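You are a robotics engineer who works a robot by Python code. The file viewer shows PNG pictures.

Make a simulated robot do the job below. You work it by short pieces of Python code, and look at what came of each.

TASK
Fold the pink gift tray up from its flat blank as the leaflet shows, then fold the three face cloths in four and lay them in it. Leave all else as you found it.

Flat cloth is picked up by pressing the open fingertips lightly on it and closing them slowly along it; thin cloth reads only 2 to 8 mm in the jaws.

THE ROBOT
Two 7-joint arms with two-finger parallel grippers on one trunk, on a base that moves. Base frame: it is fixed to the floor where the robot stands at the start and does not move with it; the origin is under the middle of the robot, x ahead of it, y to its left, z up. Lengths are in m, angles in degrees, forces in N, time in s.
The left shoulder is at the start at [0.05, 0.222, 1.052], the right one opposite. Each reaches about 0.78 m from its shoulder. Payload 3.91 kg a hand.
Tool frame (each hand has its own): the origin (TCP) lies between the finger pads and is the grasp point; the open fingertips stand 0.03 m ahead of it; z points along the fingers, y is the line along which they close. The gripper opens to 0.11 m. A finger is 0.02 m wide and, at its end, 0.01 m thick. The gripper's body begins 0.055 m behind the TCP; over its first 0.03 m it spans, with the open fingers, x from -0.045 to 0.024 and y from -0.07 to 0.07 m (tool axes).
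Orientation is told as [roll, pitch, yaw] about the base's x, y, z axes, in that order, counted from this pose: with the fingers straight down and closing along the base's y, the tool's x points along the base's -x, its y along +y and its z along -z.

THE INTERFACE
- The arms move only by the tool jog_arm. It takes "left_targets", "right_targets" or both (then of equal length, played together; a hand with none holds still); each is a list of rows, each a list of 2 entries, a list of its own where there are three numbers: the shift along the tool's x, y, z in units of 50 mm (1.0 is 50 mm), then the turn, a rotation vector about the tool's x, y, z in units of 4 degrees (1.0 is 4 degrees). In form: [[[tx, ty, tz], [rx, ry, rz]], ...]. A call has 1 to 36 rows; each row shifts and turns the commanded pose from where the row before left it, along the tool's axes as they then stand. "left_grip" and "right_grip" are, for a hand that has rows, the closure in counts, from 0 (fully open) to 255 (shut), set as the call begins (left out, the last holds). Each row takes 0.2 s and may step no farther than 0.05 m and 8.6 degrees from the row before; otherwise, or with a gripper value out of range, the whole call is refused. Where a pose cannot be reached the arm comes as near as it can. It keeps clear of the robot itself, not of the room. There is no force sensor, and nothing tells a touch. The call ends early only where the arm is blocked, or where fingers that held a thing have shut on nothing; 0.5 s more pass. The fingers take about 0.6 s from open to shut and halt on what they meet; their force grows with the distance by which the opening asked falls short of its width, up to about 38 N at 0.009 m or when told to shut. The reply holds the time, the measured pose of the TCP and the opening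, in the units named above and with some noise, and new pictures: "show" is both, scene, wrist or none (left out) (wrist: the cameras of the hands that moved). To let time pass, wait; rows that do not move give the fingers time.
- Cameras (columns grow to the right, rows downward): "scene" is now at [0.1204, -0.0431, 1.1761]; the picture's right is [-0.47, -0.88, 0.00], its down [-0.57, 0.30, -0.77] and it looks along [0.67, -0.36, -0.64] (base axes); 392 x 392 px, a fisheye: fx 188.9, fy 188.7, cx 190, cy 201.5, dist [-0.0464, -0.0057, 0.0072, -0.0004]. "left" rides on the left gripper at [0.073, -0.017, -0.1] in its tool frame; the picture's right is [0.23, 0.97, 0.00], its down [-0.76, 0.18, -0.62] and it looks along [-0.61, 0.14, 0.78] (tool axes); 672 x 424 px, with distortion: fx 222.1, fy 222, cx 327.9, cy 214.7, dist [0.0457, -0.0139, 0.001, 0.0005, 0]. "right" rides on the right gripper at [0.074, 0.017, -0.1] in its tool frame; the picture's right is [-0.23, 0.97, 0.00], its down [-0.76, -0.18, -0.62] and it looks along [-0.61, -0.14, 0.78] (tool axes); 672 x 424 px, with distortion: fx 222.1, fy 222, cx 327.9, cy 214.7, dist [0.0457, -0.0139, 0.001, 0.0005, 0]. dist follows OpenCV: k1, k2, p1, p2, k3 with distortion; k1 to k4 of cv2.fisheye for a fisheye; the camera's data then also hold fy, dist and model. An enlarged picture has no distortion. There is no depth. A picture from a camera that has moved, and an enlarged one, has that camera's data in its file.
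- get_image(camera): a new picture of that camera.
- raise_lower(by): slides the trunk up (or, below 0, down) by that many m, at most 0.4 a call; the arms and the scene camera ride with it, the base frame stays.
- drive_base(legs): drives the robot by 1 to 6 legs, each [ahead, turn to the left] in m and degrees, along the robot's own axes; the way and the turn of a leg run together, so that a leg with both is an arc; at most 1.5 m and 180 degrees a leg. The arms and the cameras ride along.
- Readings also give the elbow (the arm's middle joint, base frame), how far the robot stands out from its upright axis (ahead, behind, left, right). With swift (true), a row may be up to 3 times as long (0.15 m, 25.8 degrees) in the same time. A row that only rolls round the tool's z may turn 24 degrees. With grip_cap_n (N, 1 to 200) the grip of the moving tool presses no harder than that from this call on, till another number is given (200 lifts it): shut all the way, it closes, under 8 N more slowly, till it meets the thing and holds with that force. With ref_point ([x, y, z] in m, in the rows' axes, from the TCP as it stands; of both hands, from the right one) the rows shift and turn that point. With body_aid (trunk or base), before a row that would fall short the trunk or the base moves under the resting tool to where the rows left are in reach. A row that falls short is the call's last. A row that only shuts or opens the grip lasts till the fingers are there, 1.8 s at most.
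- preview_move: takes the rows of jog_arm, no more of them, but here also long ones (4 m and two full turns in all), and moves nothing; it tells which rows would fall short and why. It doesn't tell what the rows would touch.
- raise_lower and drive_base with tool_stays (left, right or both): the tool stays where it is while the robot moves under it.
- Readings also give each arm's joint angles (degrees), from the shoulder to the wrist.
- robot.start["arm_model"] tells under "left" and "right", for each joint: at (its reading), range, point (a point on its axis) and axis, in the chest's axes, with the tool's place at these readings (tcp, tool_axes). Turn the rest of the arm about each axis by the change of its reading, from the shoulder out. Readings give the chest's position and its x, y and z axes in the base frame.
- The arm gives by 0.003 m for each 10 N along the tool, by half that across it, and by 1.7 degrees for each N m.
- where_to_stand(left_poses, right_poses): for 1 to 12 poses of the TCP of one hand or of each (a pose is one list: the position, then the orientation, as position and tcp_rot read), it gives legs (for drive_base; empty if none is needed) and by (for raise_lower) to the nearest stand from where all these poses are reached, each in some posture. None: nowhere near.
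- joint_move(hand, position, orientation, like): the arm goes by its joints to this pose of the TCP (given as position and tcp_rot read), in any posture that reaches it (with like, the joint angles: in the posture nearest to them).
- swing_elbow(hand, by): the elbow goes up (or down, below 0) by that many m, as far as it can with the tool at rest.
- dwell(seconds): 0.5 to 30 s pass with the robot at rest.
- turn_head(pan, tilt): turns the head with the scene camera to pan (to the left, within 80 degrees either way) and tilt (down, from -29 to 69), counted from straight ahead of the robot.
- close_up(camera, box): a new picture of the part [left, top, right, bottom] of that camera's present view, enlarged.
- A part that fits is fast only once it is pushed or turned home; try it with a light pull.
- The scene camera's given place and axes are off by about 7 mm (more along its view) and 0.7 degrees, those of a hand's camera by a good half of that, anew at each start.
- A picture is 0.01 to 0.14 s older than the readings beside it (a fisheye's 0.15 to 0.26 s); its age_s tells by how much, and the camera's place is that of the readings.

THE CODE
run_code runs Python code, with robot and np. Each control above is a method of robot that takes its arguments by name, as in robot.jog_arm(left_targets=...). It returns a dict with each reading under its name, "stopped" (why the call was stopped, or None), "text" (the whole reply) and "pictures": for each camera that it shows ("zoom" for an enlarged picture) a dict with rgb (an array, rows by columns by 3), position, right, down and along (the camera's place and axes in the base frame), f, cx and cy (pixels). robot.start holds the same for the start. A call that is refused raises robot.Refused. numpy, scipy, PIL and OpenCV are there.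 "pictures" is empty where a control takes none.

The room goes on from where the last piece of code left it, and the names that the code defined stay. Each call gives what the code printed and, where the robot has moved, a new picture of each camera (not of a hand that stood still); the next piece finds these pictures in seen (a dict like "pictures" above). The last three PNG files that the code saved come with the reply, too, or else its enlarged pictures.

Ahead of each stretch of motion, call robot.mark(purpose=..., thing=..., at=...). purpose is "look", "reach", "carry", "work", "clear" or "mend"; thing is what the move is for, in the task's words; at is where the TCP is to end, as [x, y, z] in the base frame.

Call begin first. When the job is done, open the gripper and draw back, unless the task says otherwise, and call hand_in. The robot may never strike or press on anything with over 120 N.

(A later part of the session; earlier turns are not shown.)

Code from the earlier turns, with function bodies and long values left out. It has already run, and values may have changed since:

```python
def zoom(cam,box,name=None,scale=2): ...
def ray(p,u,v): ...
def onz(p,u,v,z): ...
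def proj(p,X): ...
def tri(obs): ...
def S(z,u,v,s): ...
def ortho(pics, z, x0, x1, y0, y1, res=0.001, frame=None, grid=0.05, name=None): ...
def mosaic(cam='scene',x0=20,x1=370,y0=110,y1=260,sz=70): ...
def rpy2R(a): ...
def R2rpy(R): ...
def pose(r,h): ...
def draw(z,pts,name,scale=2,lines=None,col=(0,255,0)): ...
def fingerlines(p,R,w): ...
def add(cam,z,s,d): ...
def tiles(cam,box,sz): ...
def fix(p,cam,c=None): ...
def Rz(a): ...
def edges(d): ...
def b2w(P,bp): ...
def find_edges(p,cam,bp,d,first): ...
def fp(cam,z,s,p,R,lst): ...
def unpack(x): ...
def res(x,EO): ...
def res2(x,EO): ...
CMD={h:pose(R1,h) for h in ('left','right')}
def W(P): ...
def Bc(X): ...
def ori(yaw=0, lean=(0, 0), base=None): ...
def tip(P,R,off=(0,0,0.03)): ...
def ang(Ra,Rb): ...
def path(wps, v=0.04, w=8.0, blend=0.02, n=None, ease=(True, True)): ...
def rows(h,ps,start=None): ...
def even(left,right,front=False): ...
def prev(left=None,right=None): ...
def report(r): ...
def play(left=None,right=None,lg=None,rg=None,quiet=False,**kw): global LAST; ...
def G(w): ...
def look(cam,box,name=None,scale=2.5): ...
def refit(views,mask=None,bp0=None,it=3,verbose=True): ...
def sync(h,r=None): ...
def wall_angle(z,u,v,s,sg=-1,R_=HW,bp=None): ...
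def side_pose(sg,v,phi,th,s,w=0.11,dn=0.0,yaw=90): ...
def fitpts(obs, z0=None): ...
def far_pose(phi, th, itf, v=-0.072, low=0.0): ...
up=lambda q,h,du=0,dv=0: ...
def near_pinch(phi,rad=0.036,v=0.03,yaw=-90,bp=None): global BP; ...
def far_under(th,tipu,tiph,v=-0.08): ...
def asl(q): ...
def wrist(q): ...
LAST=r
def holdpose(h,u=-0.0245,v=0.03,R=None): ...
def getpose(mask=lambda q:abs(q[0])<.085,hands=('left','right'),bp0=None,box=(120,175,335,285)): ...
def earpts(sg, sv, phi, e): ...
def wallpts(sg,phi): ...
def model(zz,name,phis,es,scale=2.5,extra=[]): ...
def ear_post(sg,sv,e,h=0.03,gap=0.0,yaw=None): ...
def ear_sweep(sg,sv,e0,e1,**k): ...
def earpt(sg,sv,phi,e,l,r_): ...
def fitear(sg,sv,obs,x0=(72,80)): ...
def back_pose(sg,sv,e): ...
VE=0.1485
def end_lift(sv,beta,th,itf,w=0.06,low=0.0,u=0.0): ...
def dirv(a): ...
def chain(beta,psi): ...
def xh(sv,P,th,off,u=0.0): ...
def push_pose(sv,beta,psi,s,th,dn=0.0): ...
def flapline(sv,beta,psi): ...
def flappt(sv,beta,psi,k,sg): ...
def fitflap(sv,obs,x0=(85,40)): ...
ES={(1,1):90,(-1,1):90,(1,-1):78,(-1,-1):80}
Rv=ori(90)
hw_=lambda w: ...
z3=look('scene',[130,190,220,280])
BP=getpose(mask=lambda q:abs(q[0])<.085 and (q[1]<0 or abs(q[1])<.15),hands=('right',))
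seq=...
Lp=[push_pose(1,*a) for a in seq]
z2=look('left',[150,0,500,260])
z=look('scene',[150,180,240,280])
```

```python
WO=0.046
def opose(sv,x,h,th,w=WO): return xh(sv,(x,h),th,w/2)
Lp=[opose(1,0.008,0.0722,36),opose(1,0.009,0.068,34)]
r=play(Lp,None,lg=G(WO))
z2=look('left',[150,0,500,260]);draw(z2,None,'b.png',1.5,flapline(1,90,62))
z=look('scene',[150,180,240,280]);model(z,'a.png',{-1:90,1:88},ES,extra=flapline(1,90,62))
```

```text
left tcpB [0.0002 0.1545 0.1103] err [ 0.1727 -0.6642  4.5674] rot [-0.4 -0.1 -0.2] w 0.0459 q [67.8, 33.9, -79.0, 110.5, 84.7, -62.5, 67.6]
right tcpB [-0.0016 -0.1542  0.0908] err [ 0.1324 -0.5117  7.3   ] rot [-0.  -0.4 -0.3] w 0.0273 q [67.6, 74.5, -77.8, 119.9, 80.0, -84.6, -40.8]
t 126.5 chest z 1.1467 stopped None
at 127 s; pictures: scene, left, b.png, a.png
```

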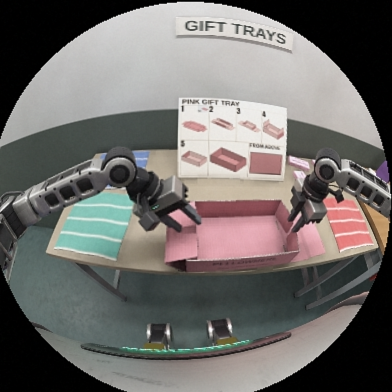

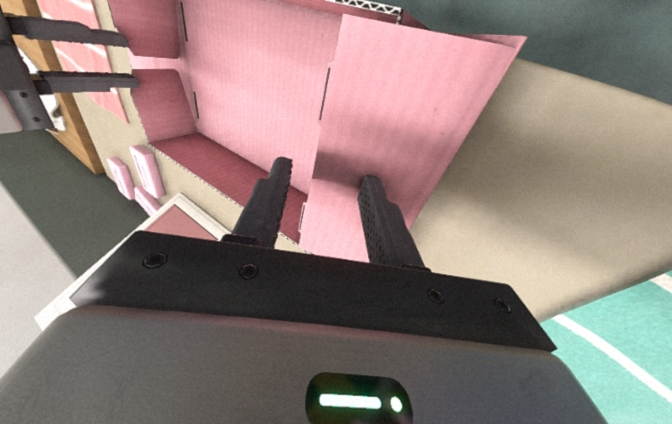

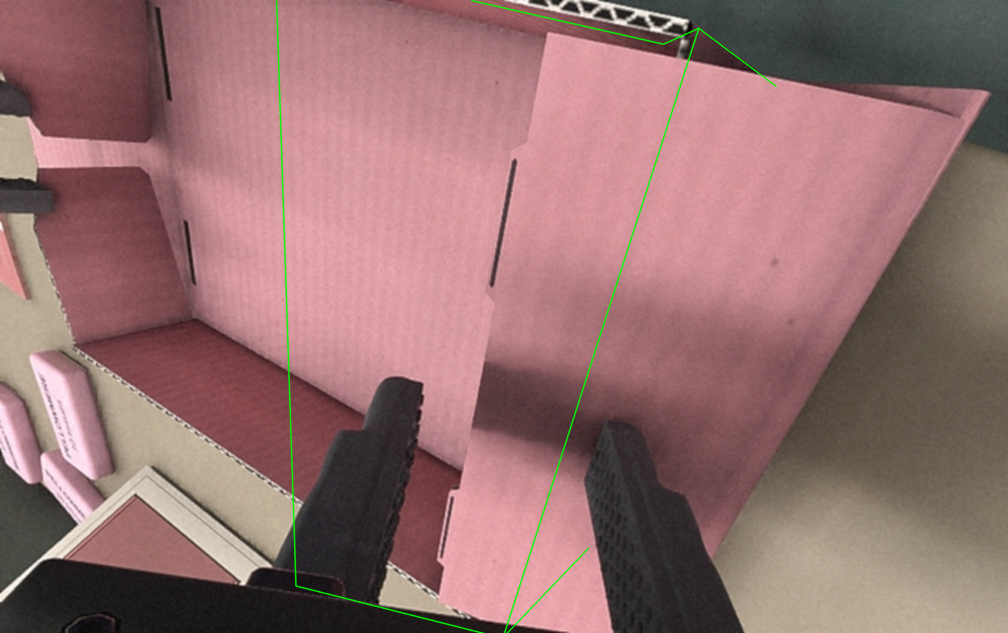

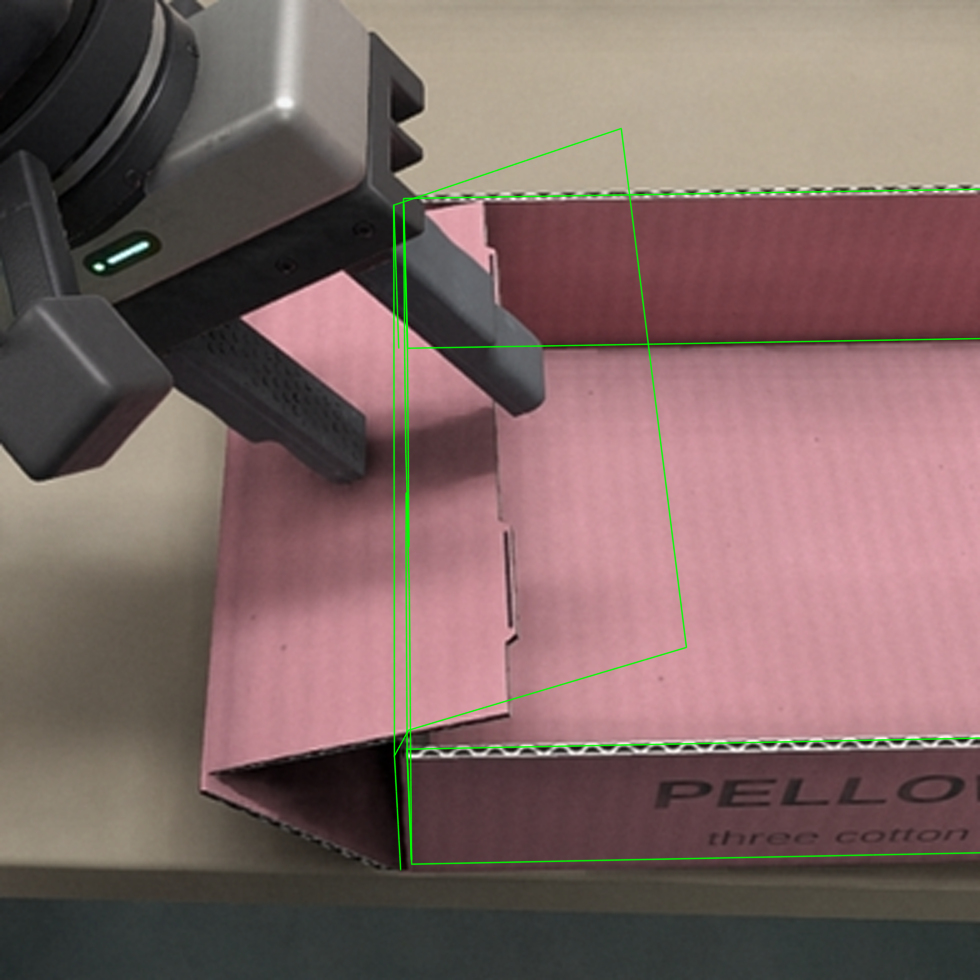

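```python
bs=fitflap(1,[(z,2.5,508,714,3,-1),(z,2.5,484,204,3,1),(z,2.5,204,790,1,-1),(z2,1.5,548,34,3,-1),(z2,1.5,985,93,1,-1)],x0=(50,110))
H,K,K2,E=chain(*bs);print(K,K2,E)
p,R=pose(LAST,'left')
for nm,y in (('O outer',WO/2+.008),('O inner',WO/2),('I inner',-WO/2)):
    X=Bc(p+R@[0,y,.03]);q=np.array([X[1]-VE,X[2]]);print(nm,q,'r',(q-K2)@dirv(bs.sum()),'off',(q-K2)@dirv(bs.sum()-90))
```

```text
beta,psi [ 51.  115.4] res px [ -9.   0.  -8.   1.   3.  -3.   8.   6. -21.   6.]
[0.046  0.0554] [0.0438 0.0617] [-0.0252  0.0784]
O outer [0.0147 0.068 ] r 0.02981820988836996 off -0.0007497351034140546
O inner [0.0081 0.0726] r 0.03729685897141037 off 0.002090876982601369
I inner [-0.0299  0.0985] r 0.08029909119889272 off 0.018424396477190463
at 127 s; pictures: none, as the robot has not moved
```

```python
Lp=[xh(1,P,th,0.0) for P,th in (((-0.0115,0.087),28),((-0.0125,0.086),20),((-0.0135,0.084),12),((-0.0145,0.0815),5),((-0.015,0.0805),3))]
robot.mark(purpose='mend',thing='pink gift tray: draw the left end wall upright again',at=Lp[-1][0].tolist())
r=play(Lp,None,lg=255)
z2=look('left',[150,0,500,260]);draw(z2,None,'b.png',1.5,flapline(1,68,103))
z=look('scene',[150,180,240,280]);model(z,'a.png',{-1:90,1:88},ES,extra=flapline(1,68,103))
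```

```text
left tcpB [-0.0001  0.1353  0.1109] err [-0.1486  0.255   0.4411] rot [ 0.  -0.2  0. ] w 0.0 q [81.7, 13.3, -89.1, 99.8, 82.1, -87.4, 82.8]
right tcpB [-0.0014 -0.1543  0.0908] err [ 0.3462 -0.5772  7.3   ] rot [-0.1 -0.3 -0.3] w 0.0273 q [67.6, 74.5, -77.8, 120.0, 80.0, -84.7, -40.8]
t 127.9 chest z 1.1466 stopped None
at 128 s; pictures: scene, left, b.png, a.png
```

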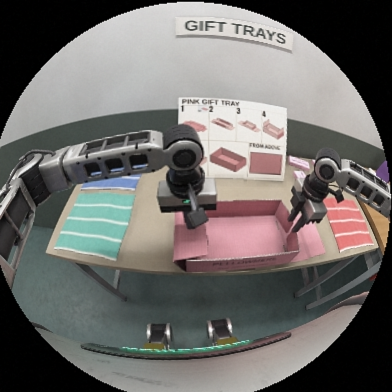

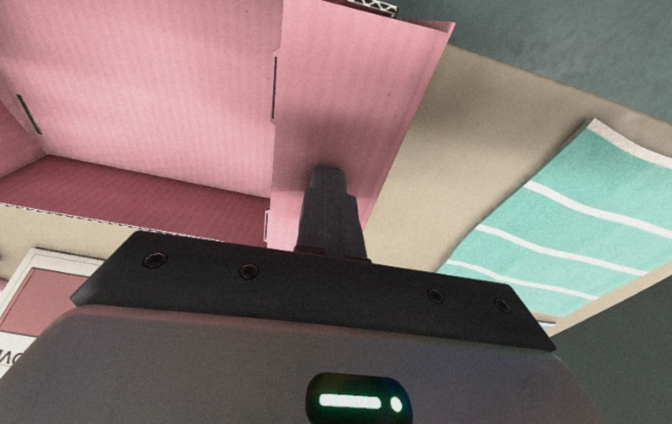

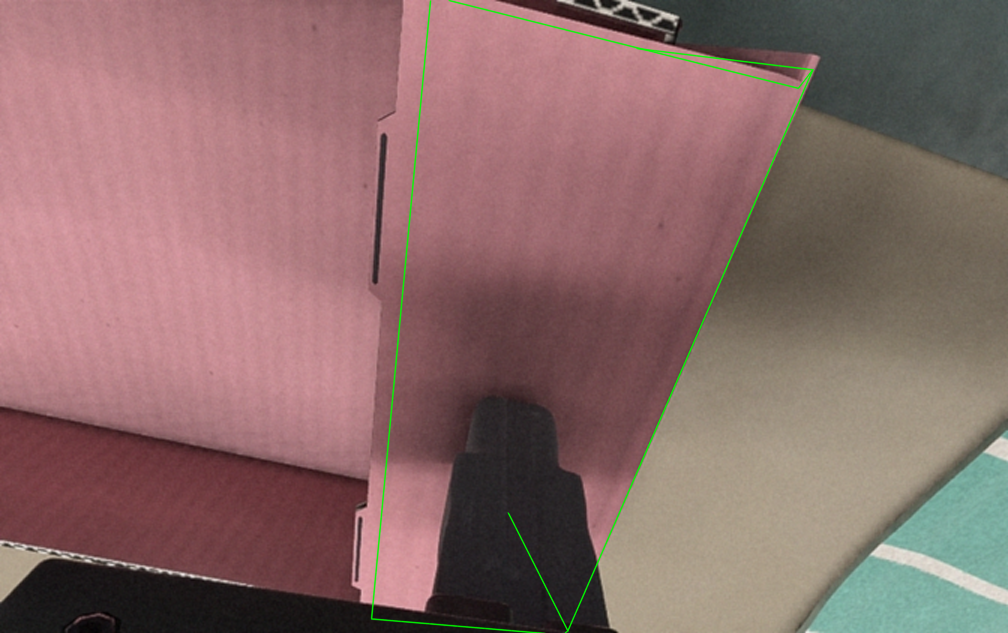

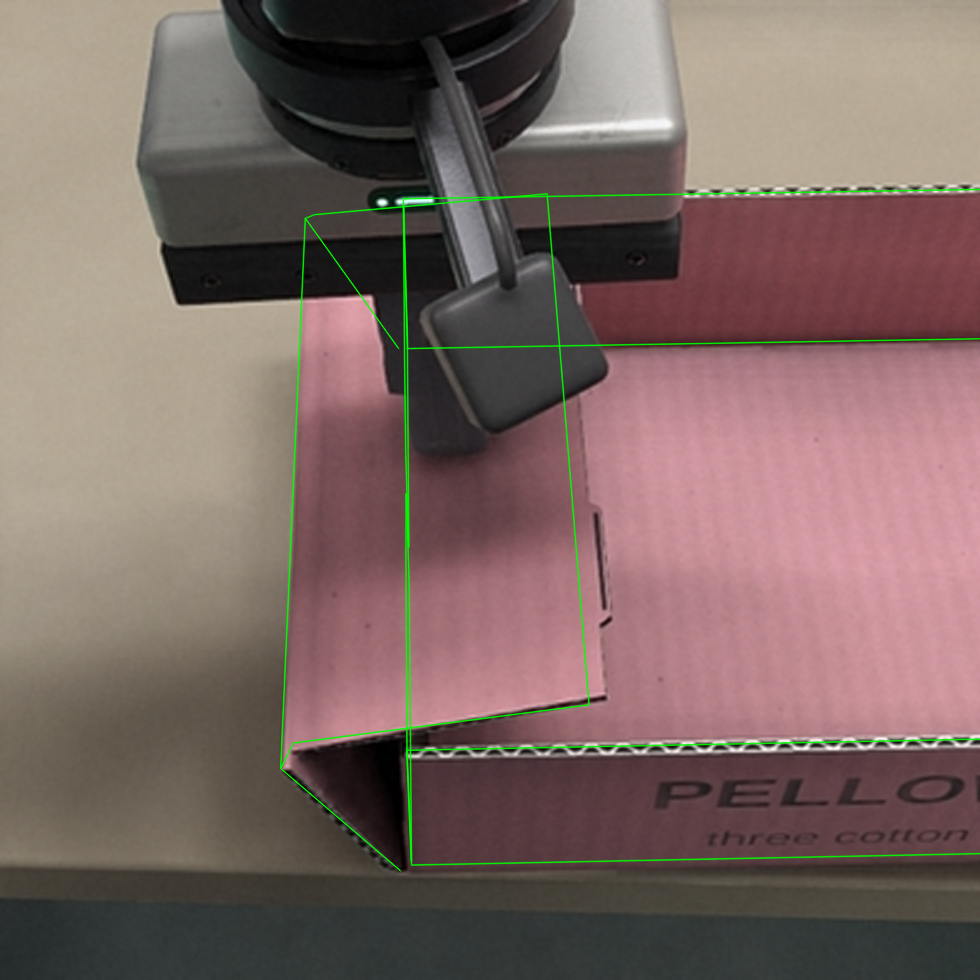

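```python
WO=0.058
Lp=[xh(1,(-0.015,0.0815),-2,0.0),xh(1,(-0.014,0.080),-2,0.0)]
r=play(Lp,None,lg=G(WO))
z2=look('left',[150,0,500,260]);draw(z2,None,'b.png',1.5,flapline(1,88,90))
z=look('scene',[150,180,240,280]);model(z,'a.png',{-1:90,1:88},ES,extra=flapline(1,88,90))
```

```text
left tcpB [0.0001 0.1335 0.1107] err [0.0509 0.0803 0.7183] rot [-0.1 -0.4  0.1] w 0.0573 q [83.0, 9.8, -90.5, 97.2, 82.4, -91.1, 83.9]
right tcpB [-0.0014 -0.1543  0.0908] err [ 0.3462 -0.5772  7.3   ] rot [-0.1 -0.3 -0.3] w 0.0273 q [67.6, 74.5, -77.8, 120.0, 80.0, -84.7, -40.8]
t 128.8 chest z 1.1466 stopped None
at 129 s; pictures: scene, left, b.png, a.png
```

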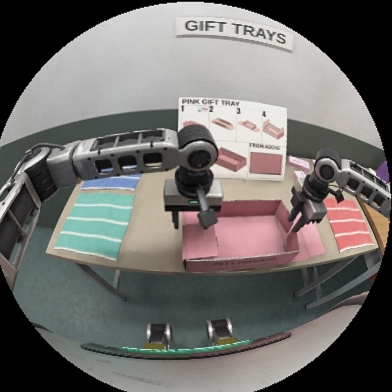

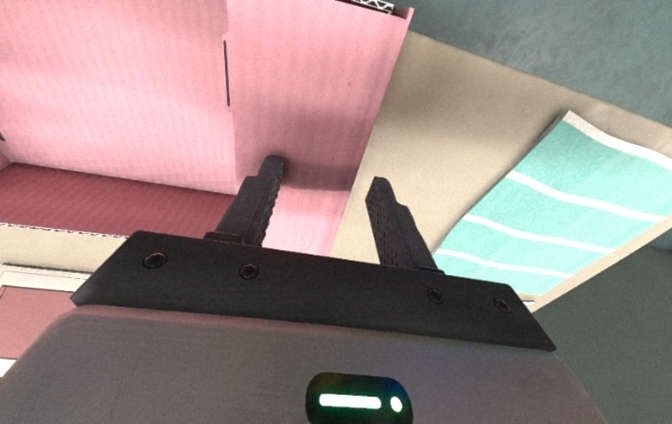

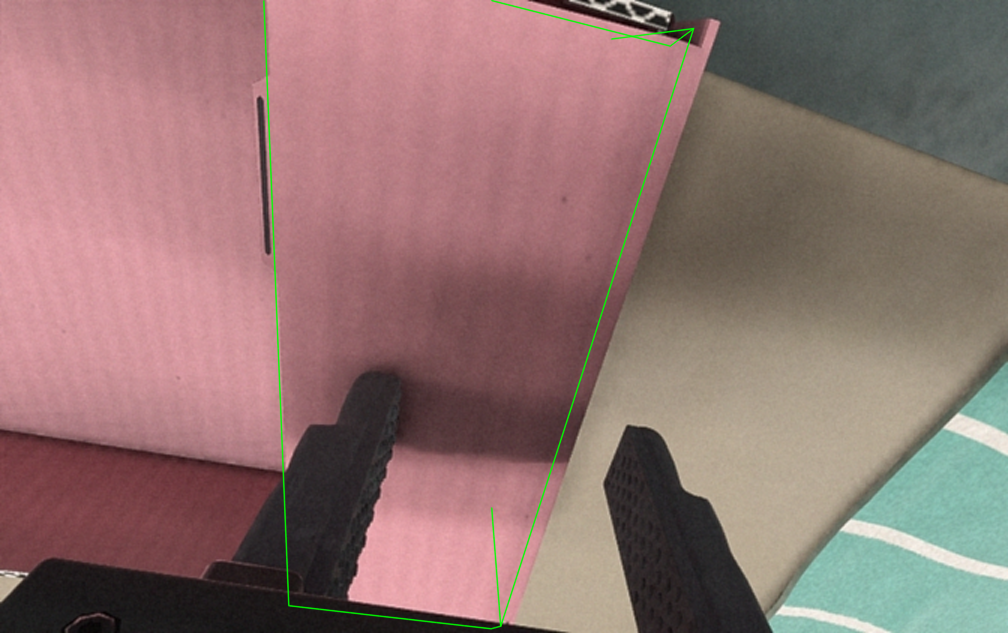

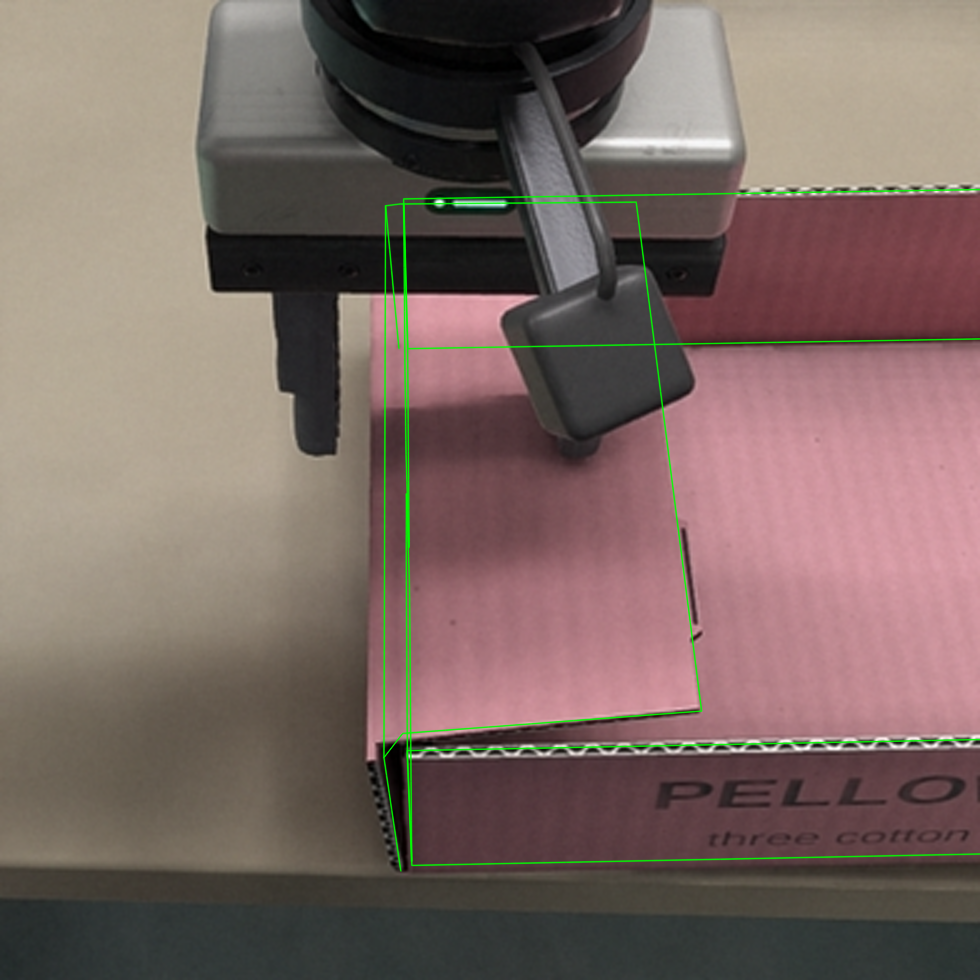

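```python
WO=0.0573
Lp=[opose(1,x_,h_,th,WO) for x_,h_,th in ((0.011,0.075,2),(0.006,0.067,5),(0.003,0.057,4),(0.002,0.046,2),(0.002,0.037,0),(0.002,0.033,0))]
robot.mark(purpose='work',thing='pink gift tray: roll the left inner wall down into the tray',at=Lp[-1][0].tolist())
r=play(Lp,None)
z2=look('left',[100,0,450,260]);draw(z2,None,'b.png',1.5,flapline(1,90,130))
z=look('scene',[150,190,240,280]);model(z,'a.png',{-1:90,1:88},ES,extra=flapline(1,90,130))
z3=look('right',[200,150,420,290],'c.png',1.5)
```

```text
left tcpB [0.0003 0.1222 0.0651] err [0.3281 0.3731 2.1   ] rot [ 0.1 -0.2  0.2] w 0.0576 q [77.7, 8.5, -93.1, 94.1, 77.4, -86.1, 83.1]
right tcpB [-0.0014 -0.1543  0.0908] err [ 0.3462 -0.5772  7.3   ] rot [-0.1 -0.3 -0.3] w 0.0273 q [67.6, 74.5, -77.8, 119.9, 79.9, -84.6, -40.9]
t 130.3 chest z 1.1466 stopped None
at 130 s; pictures: scene, left, b.png, a.png, c.png
```

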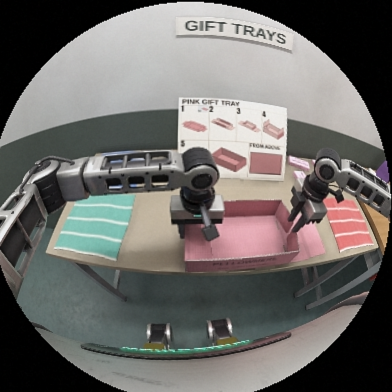

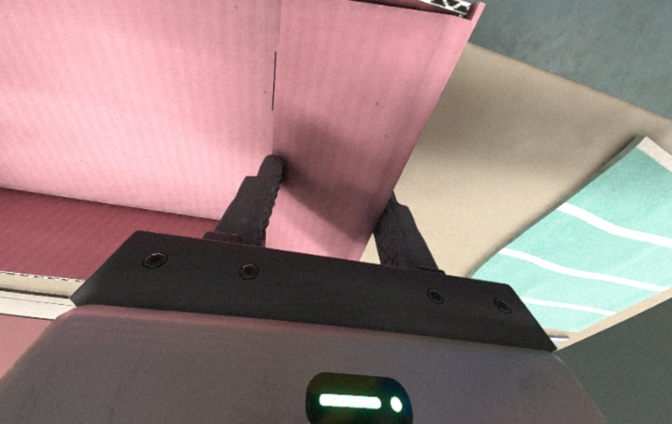

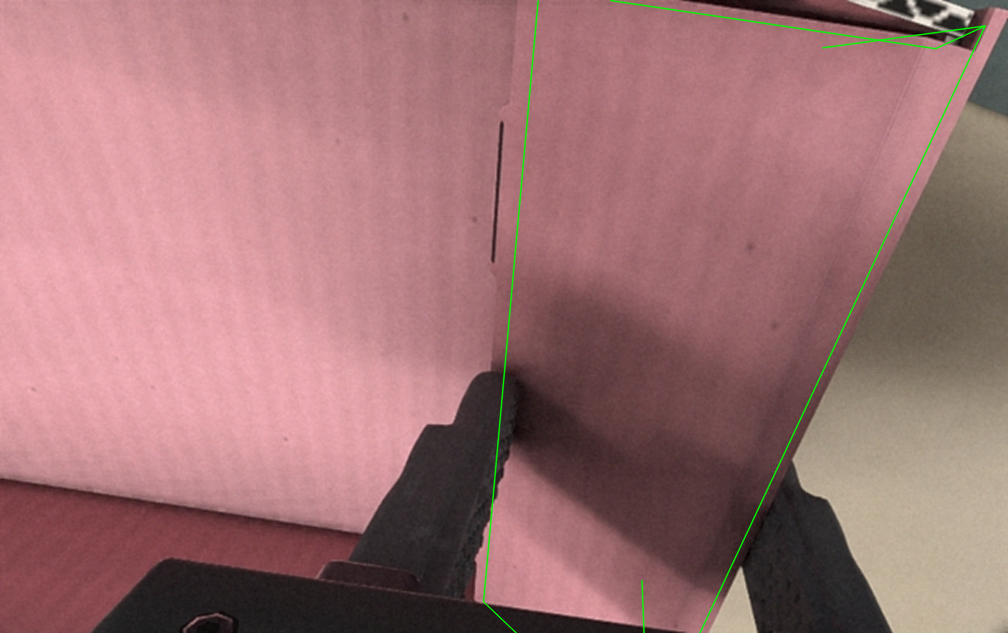

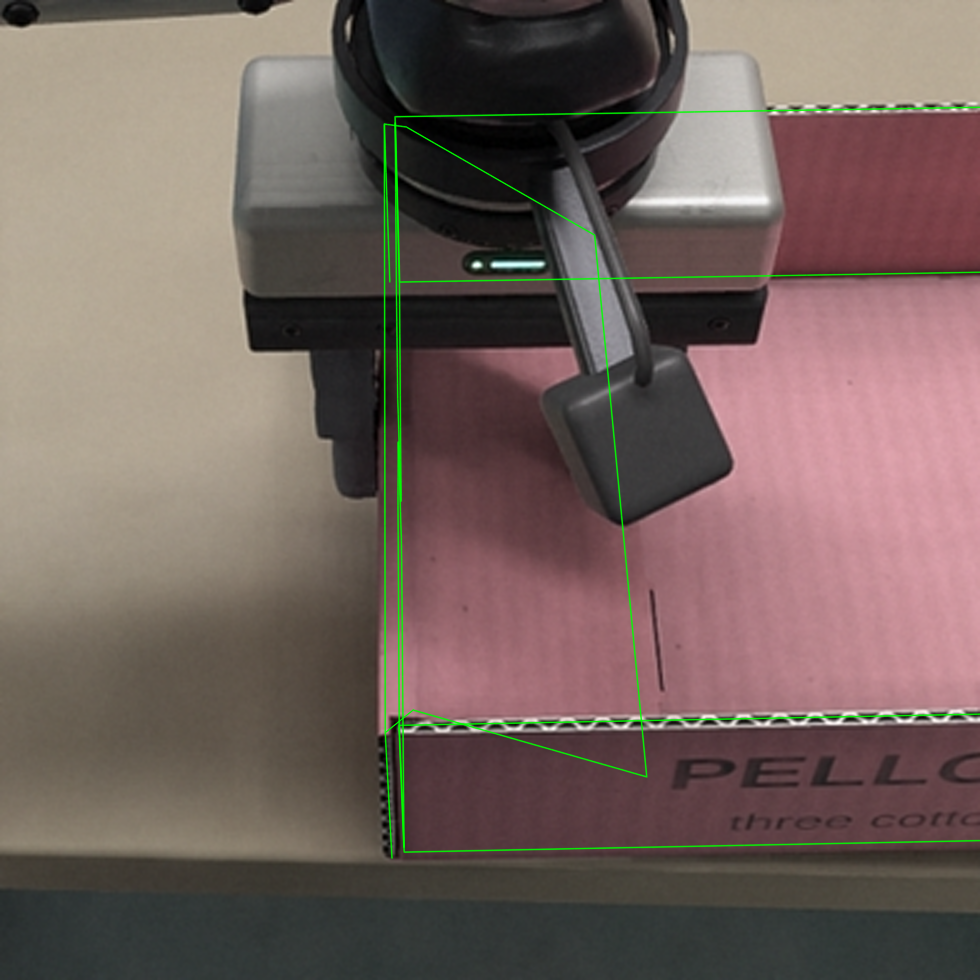

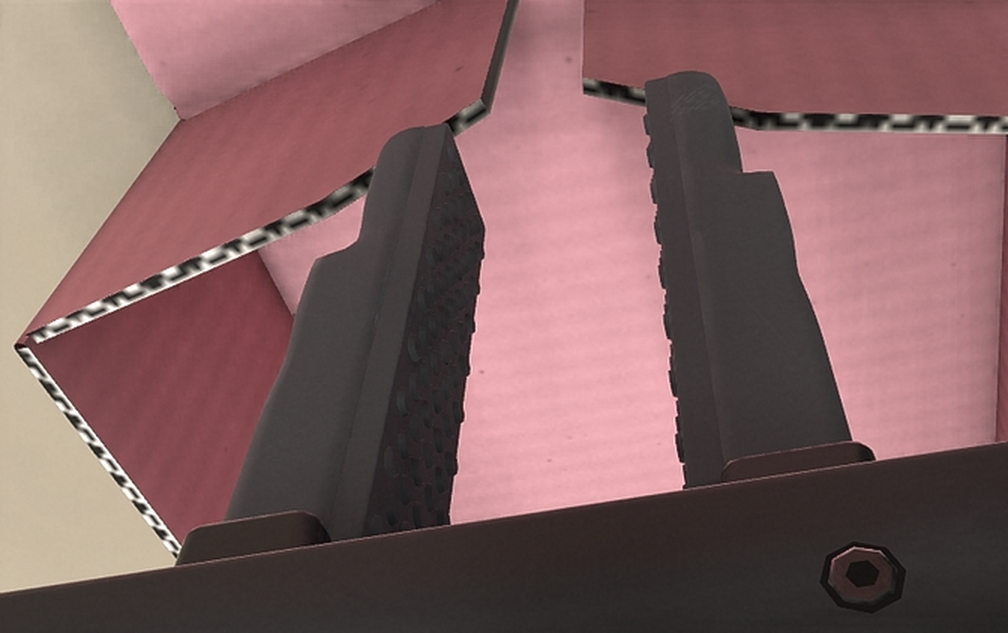

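```python
Rv=ori(90)
Rp=path([CMD['right'],tip((-0.002,-0.157,0.075),Rv),tip((-0.002,-0.20,0.095),ori(70))],v=0.02,blend=0.005)
robot.mark(purpose='clear',thing='pink gift tray: right ears',at=Rp[-1][0].tolist())
r=play(None,Rp,quiet=True)
robot.mark(purpose='work',thing='pink gift tray: press the left inner wall home so its tabs click into the slots',at=CMD['left'][0].tolist())
r=play([CMD['left']],None,lg=255)
z2=look('left',[150,0,500,260],'b.png',1.5)
z=look('scene',[165,195,245,275],'a.png')
z3=look('right',[200,100,560,290],'c.png',1.5)
```

```text
left tcpB [0.0003 0.121  0.0642] err [ 0.3296 -0.8435  1.2   ] rot [-1.3 -0.1 -0.2] w 0.0183 q [77.3, 9.2, -92.8, 94.8, 77.2, -85.1, 82.6]
right tcpB [-0.0024 -0.1998  0.1251] err [-0.3773  0.2276  0.1   ] rot [ 0.   0.  -0.1] w 0.0291 q [69.7, 81.5, -73.8, 118.2, 85.6, -88.0, -30.1]
t 133.4 chest z 1.1465 stopped None
at 133 s; pictures: scene, right, left, b.png, a.png, c.png
```

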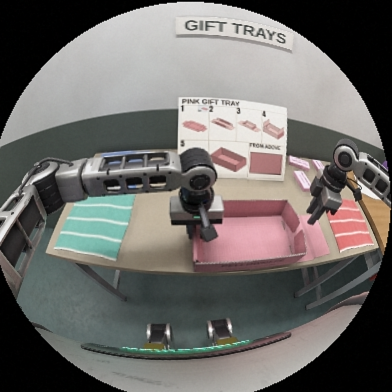

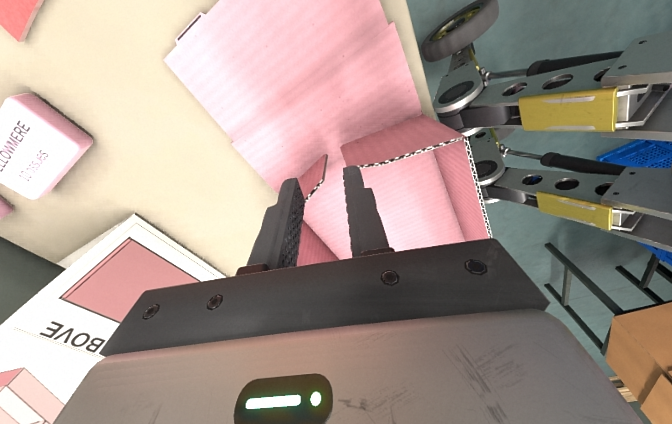

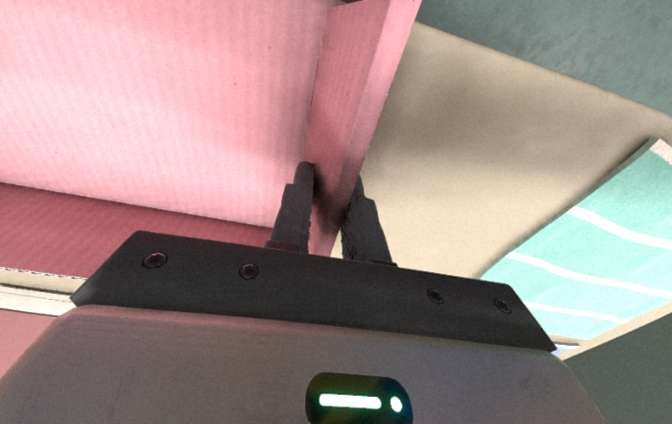

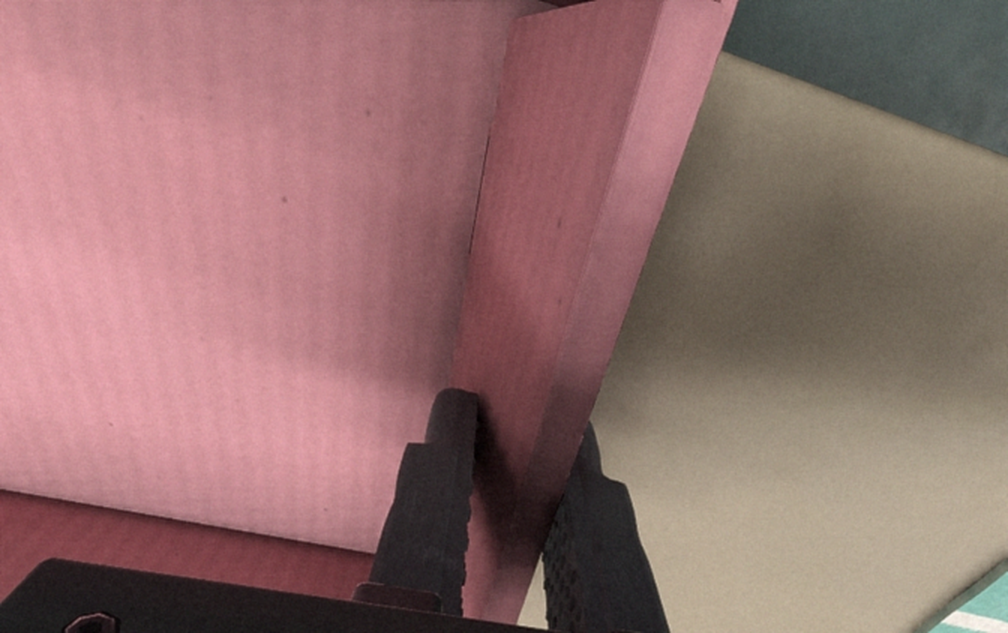

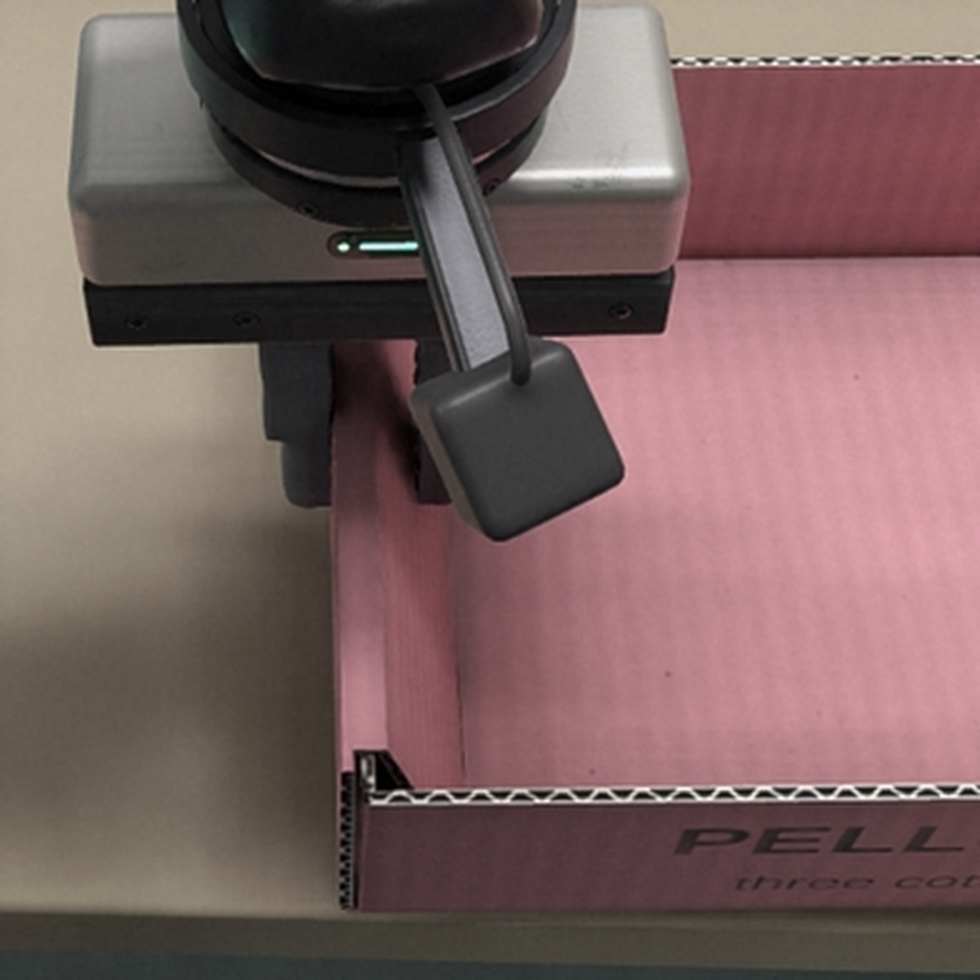

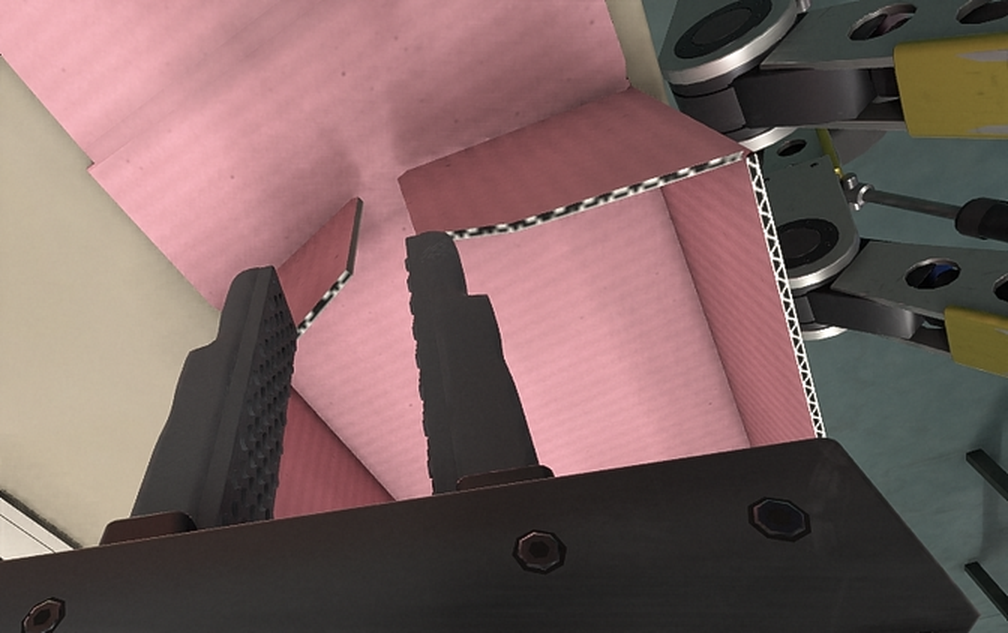

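```python
print(BP)
for h in CMD: print(h, Bc(CMD[h][0]), R2rpy(CMD[h][1]))
```

```text
[ 0.5472 -0.2984  0.8032 -9.5338]
left [-0.      0.1218  0.063 ] [ 0.      0.     -9.5338]
right [-0.002 -0.2    0.125] [ 0.      0.     60.4662]
at 133 s; pictures: none, as the robot has not moved
```

```python
from PIL import Image
for c in ['scene','left','right']:
    r=robot.get_image(camera=c)
    im=Image.fromarray(r['pictures'][c]['rgb'])
    im=im.resize((im.width*2,im.height*2),Image.LANCZOS)
    im.save(f'/tmp/cur_{c}.png')
print(r['text'][:1500])
```

```text
taken
at 133 s; pictures: cur_scene.png, cur_left.png, cur_right.png
```

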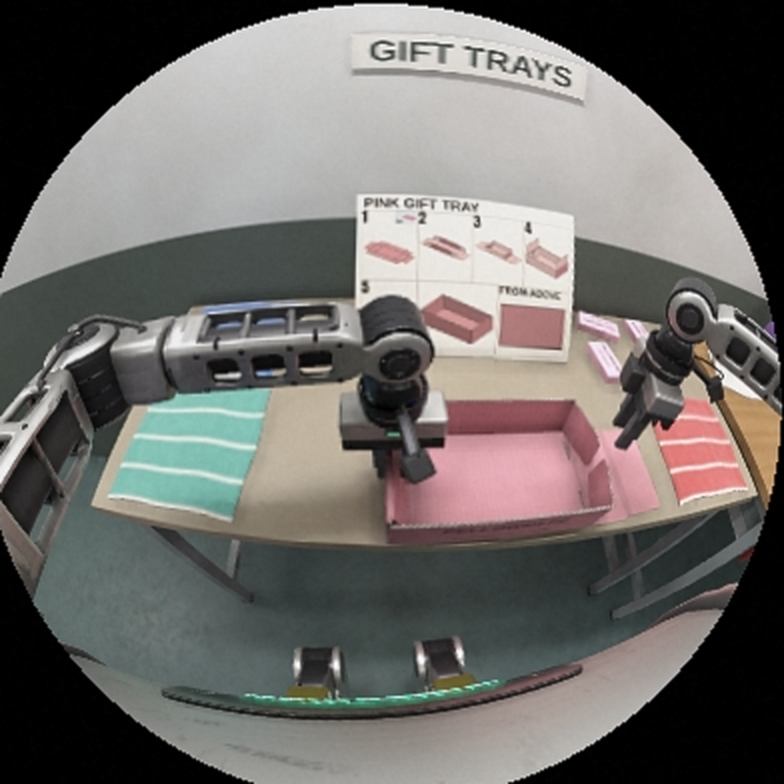

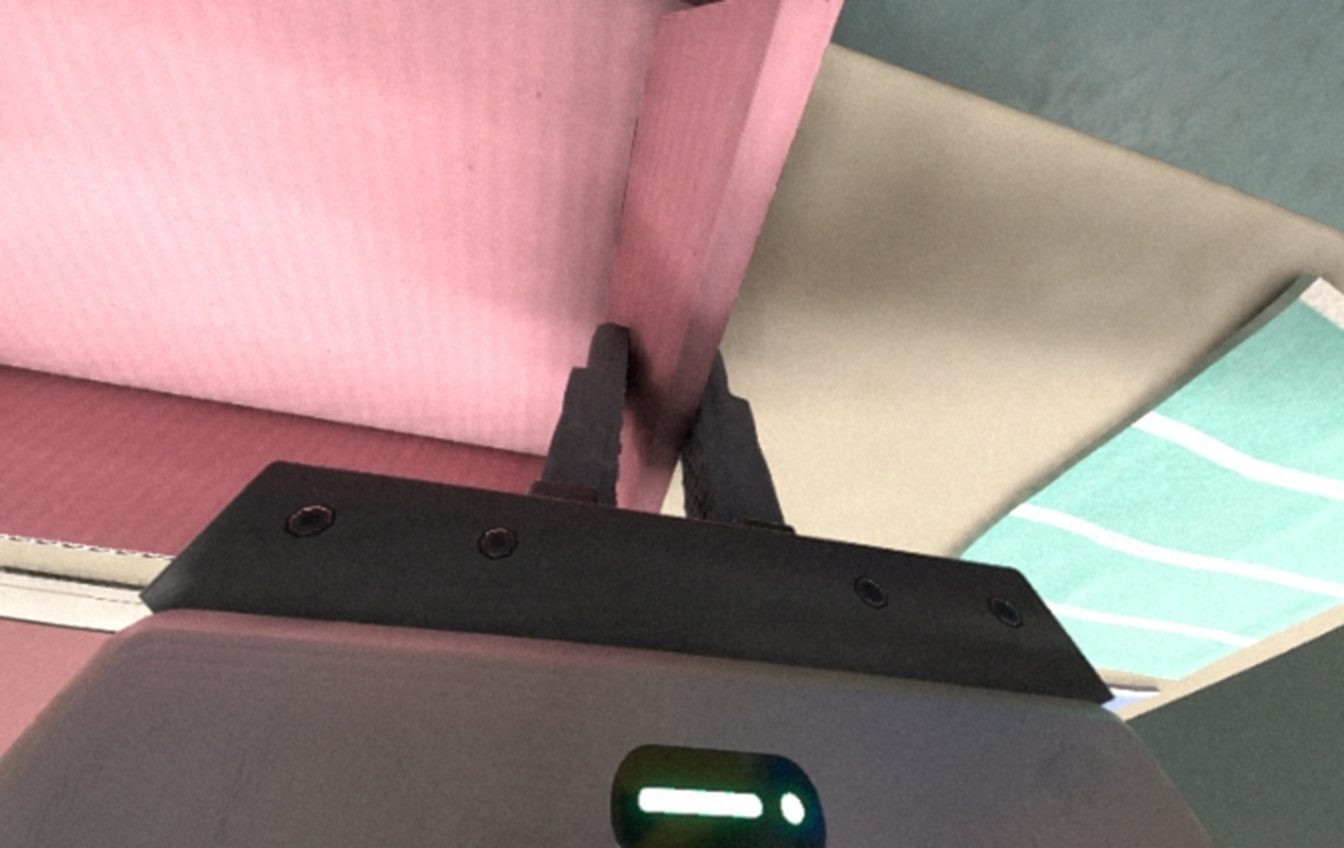

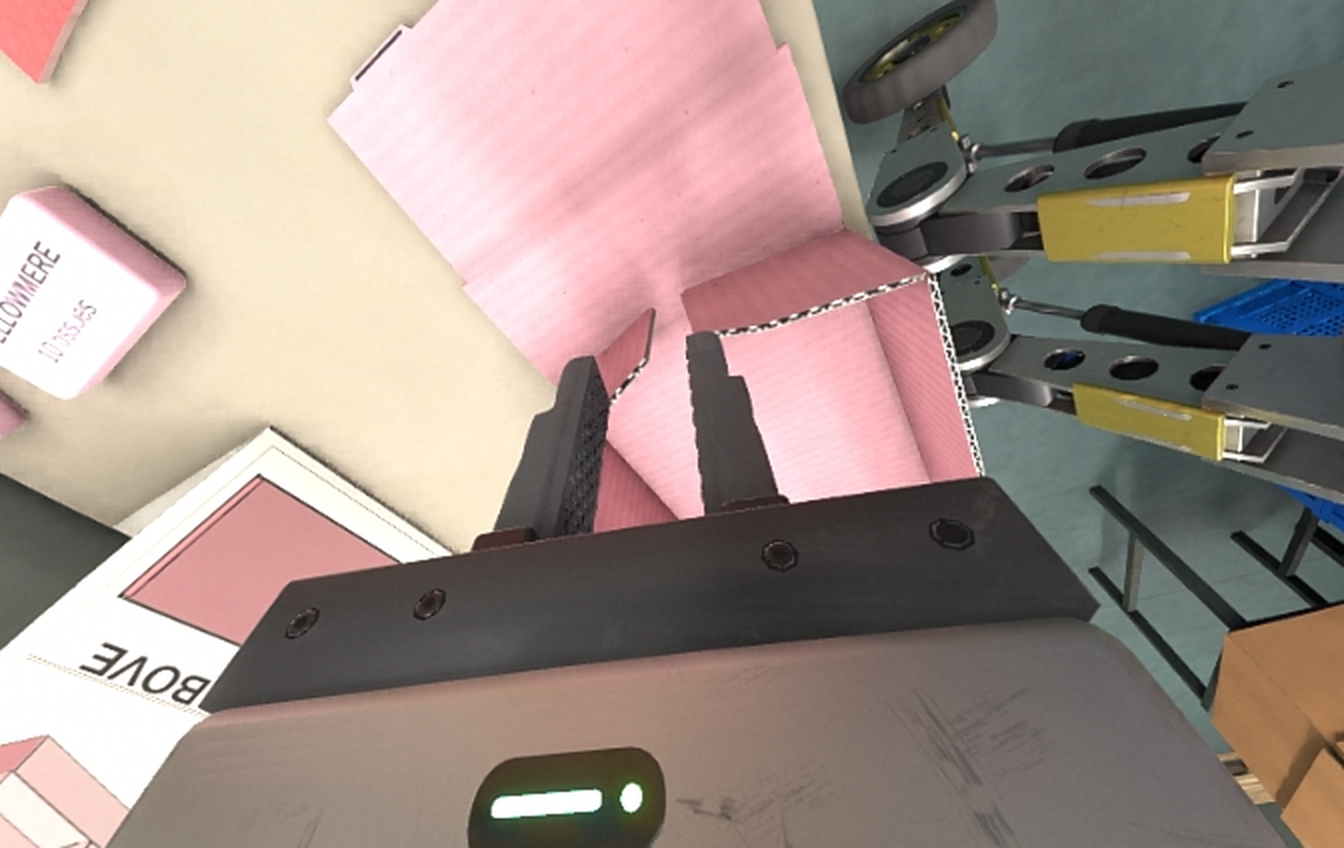

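```python
zl=look('left',(270,0,430,160),'/tmp/zl.png',2.0)
zr=look('right',(150,0,250,80),'/tmp/zr.png',2.0)
zs=look('scene',(170,180,340,290),'/tmp/zs.png',2.5)
print(zl['rgb'].shape,zr['rgb'].shape,zs['rgb'].shape)
```

```text
(422, 672, 3) (422, 672, 3) (392, 392, 3)
at 133 s; pictures: zl.png, zr.png, zs.png
```

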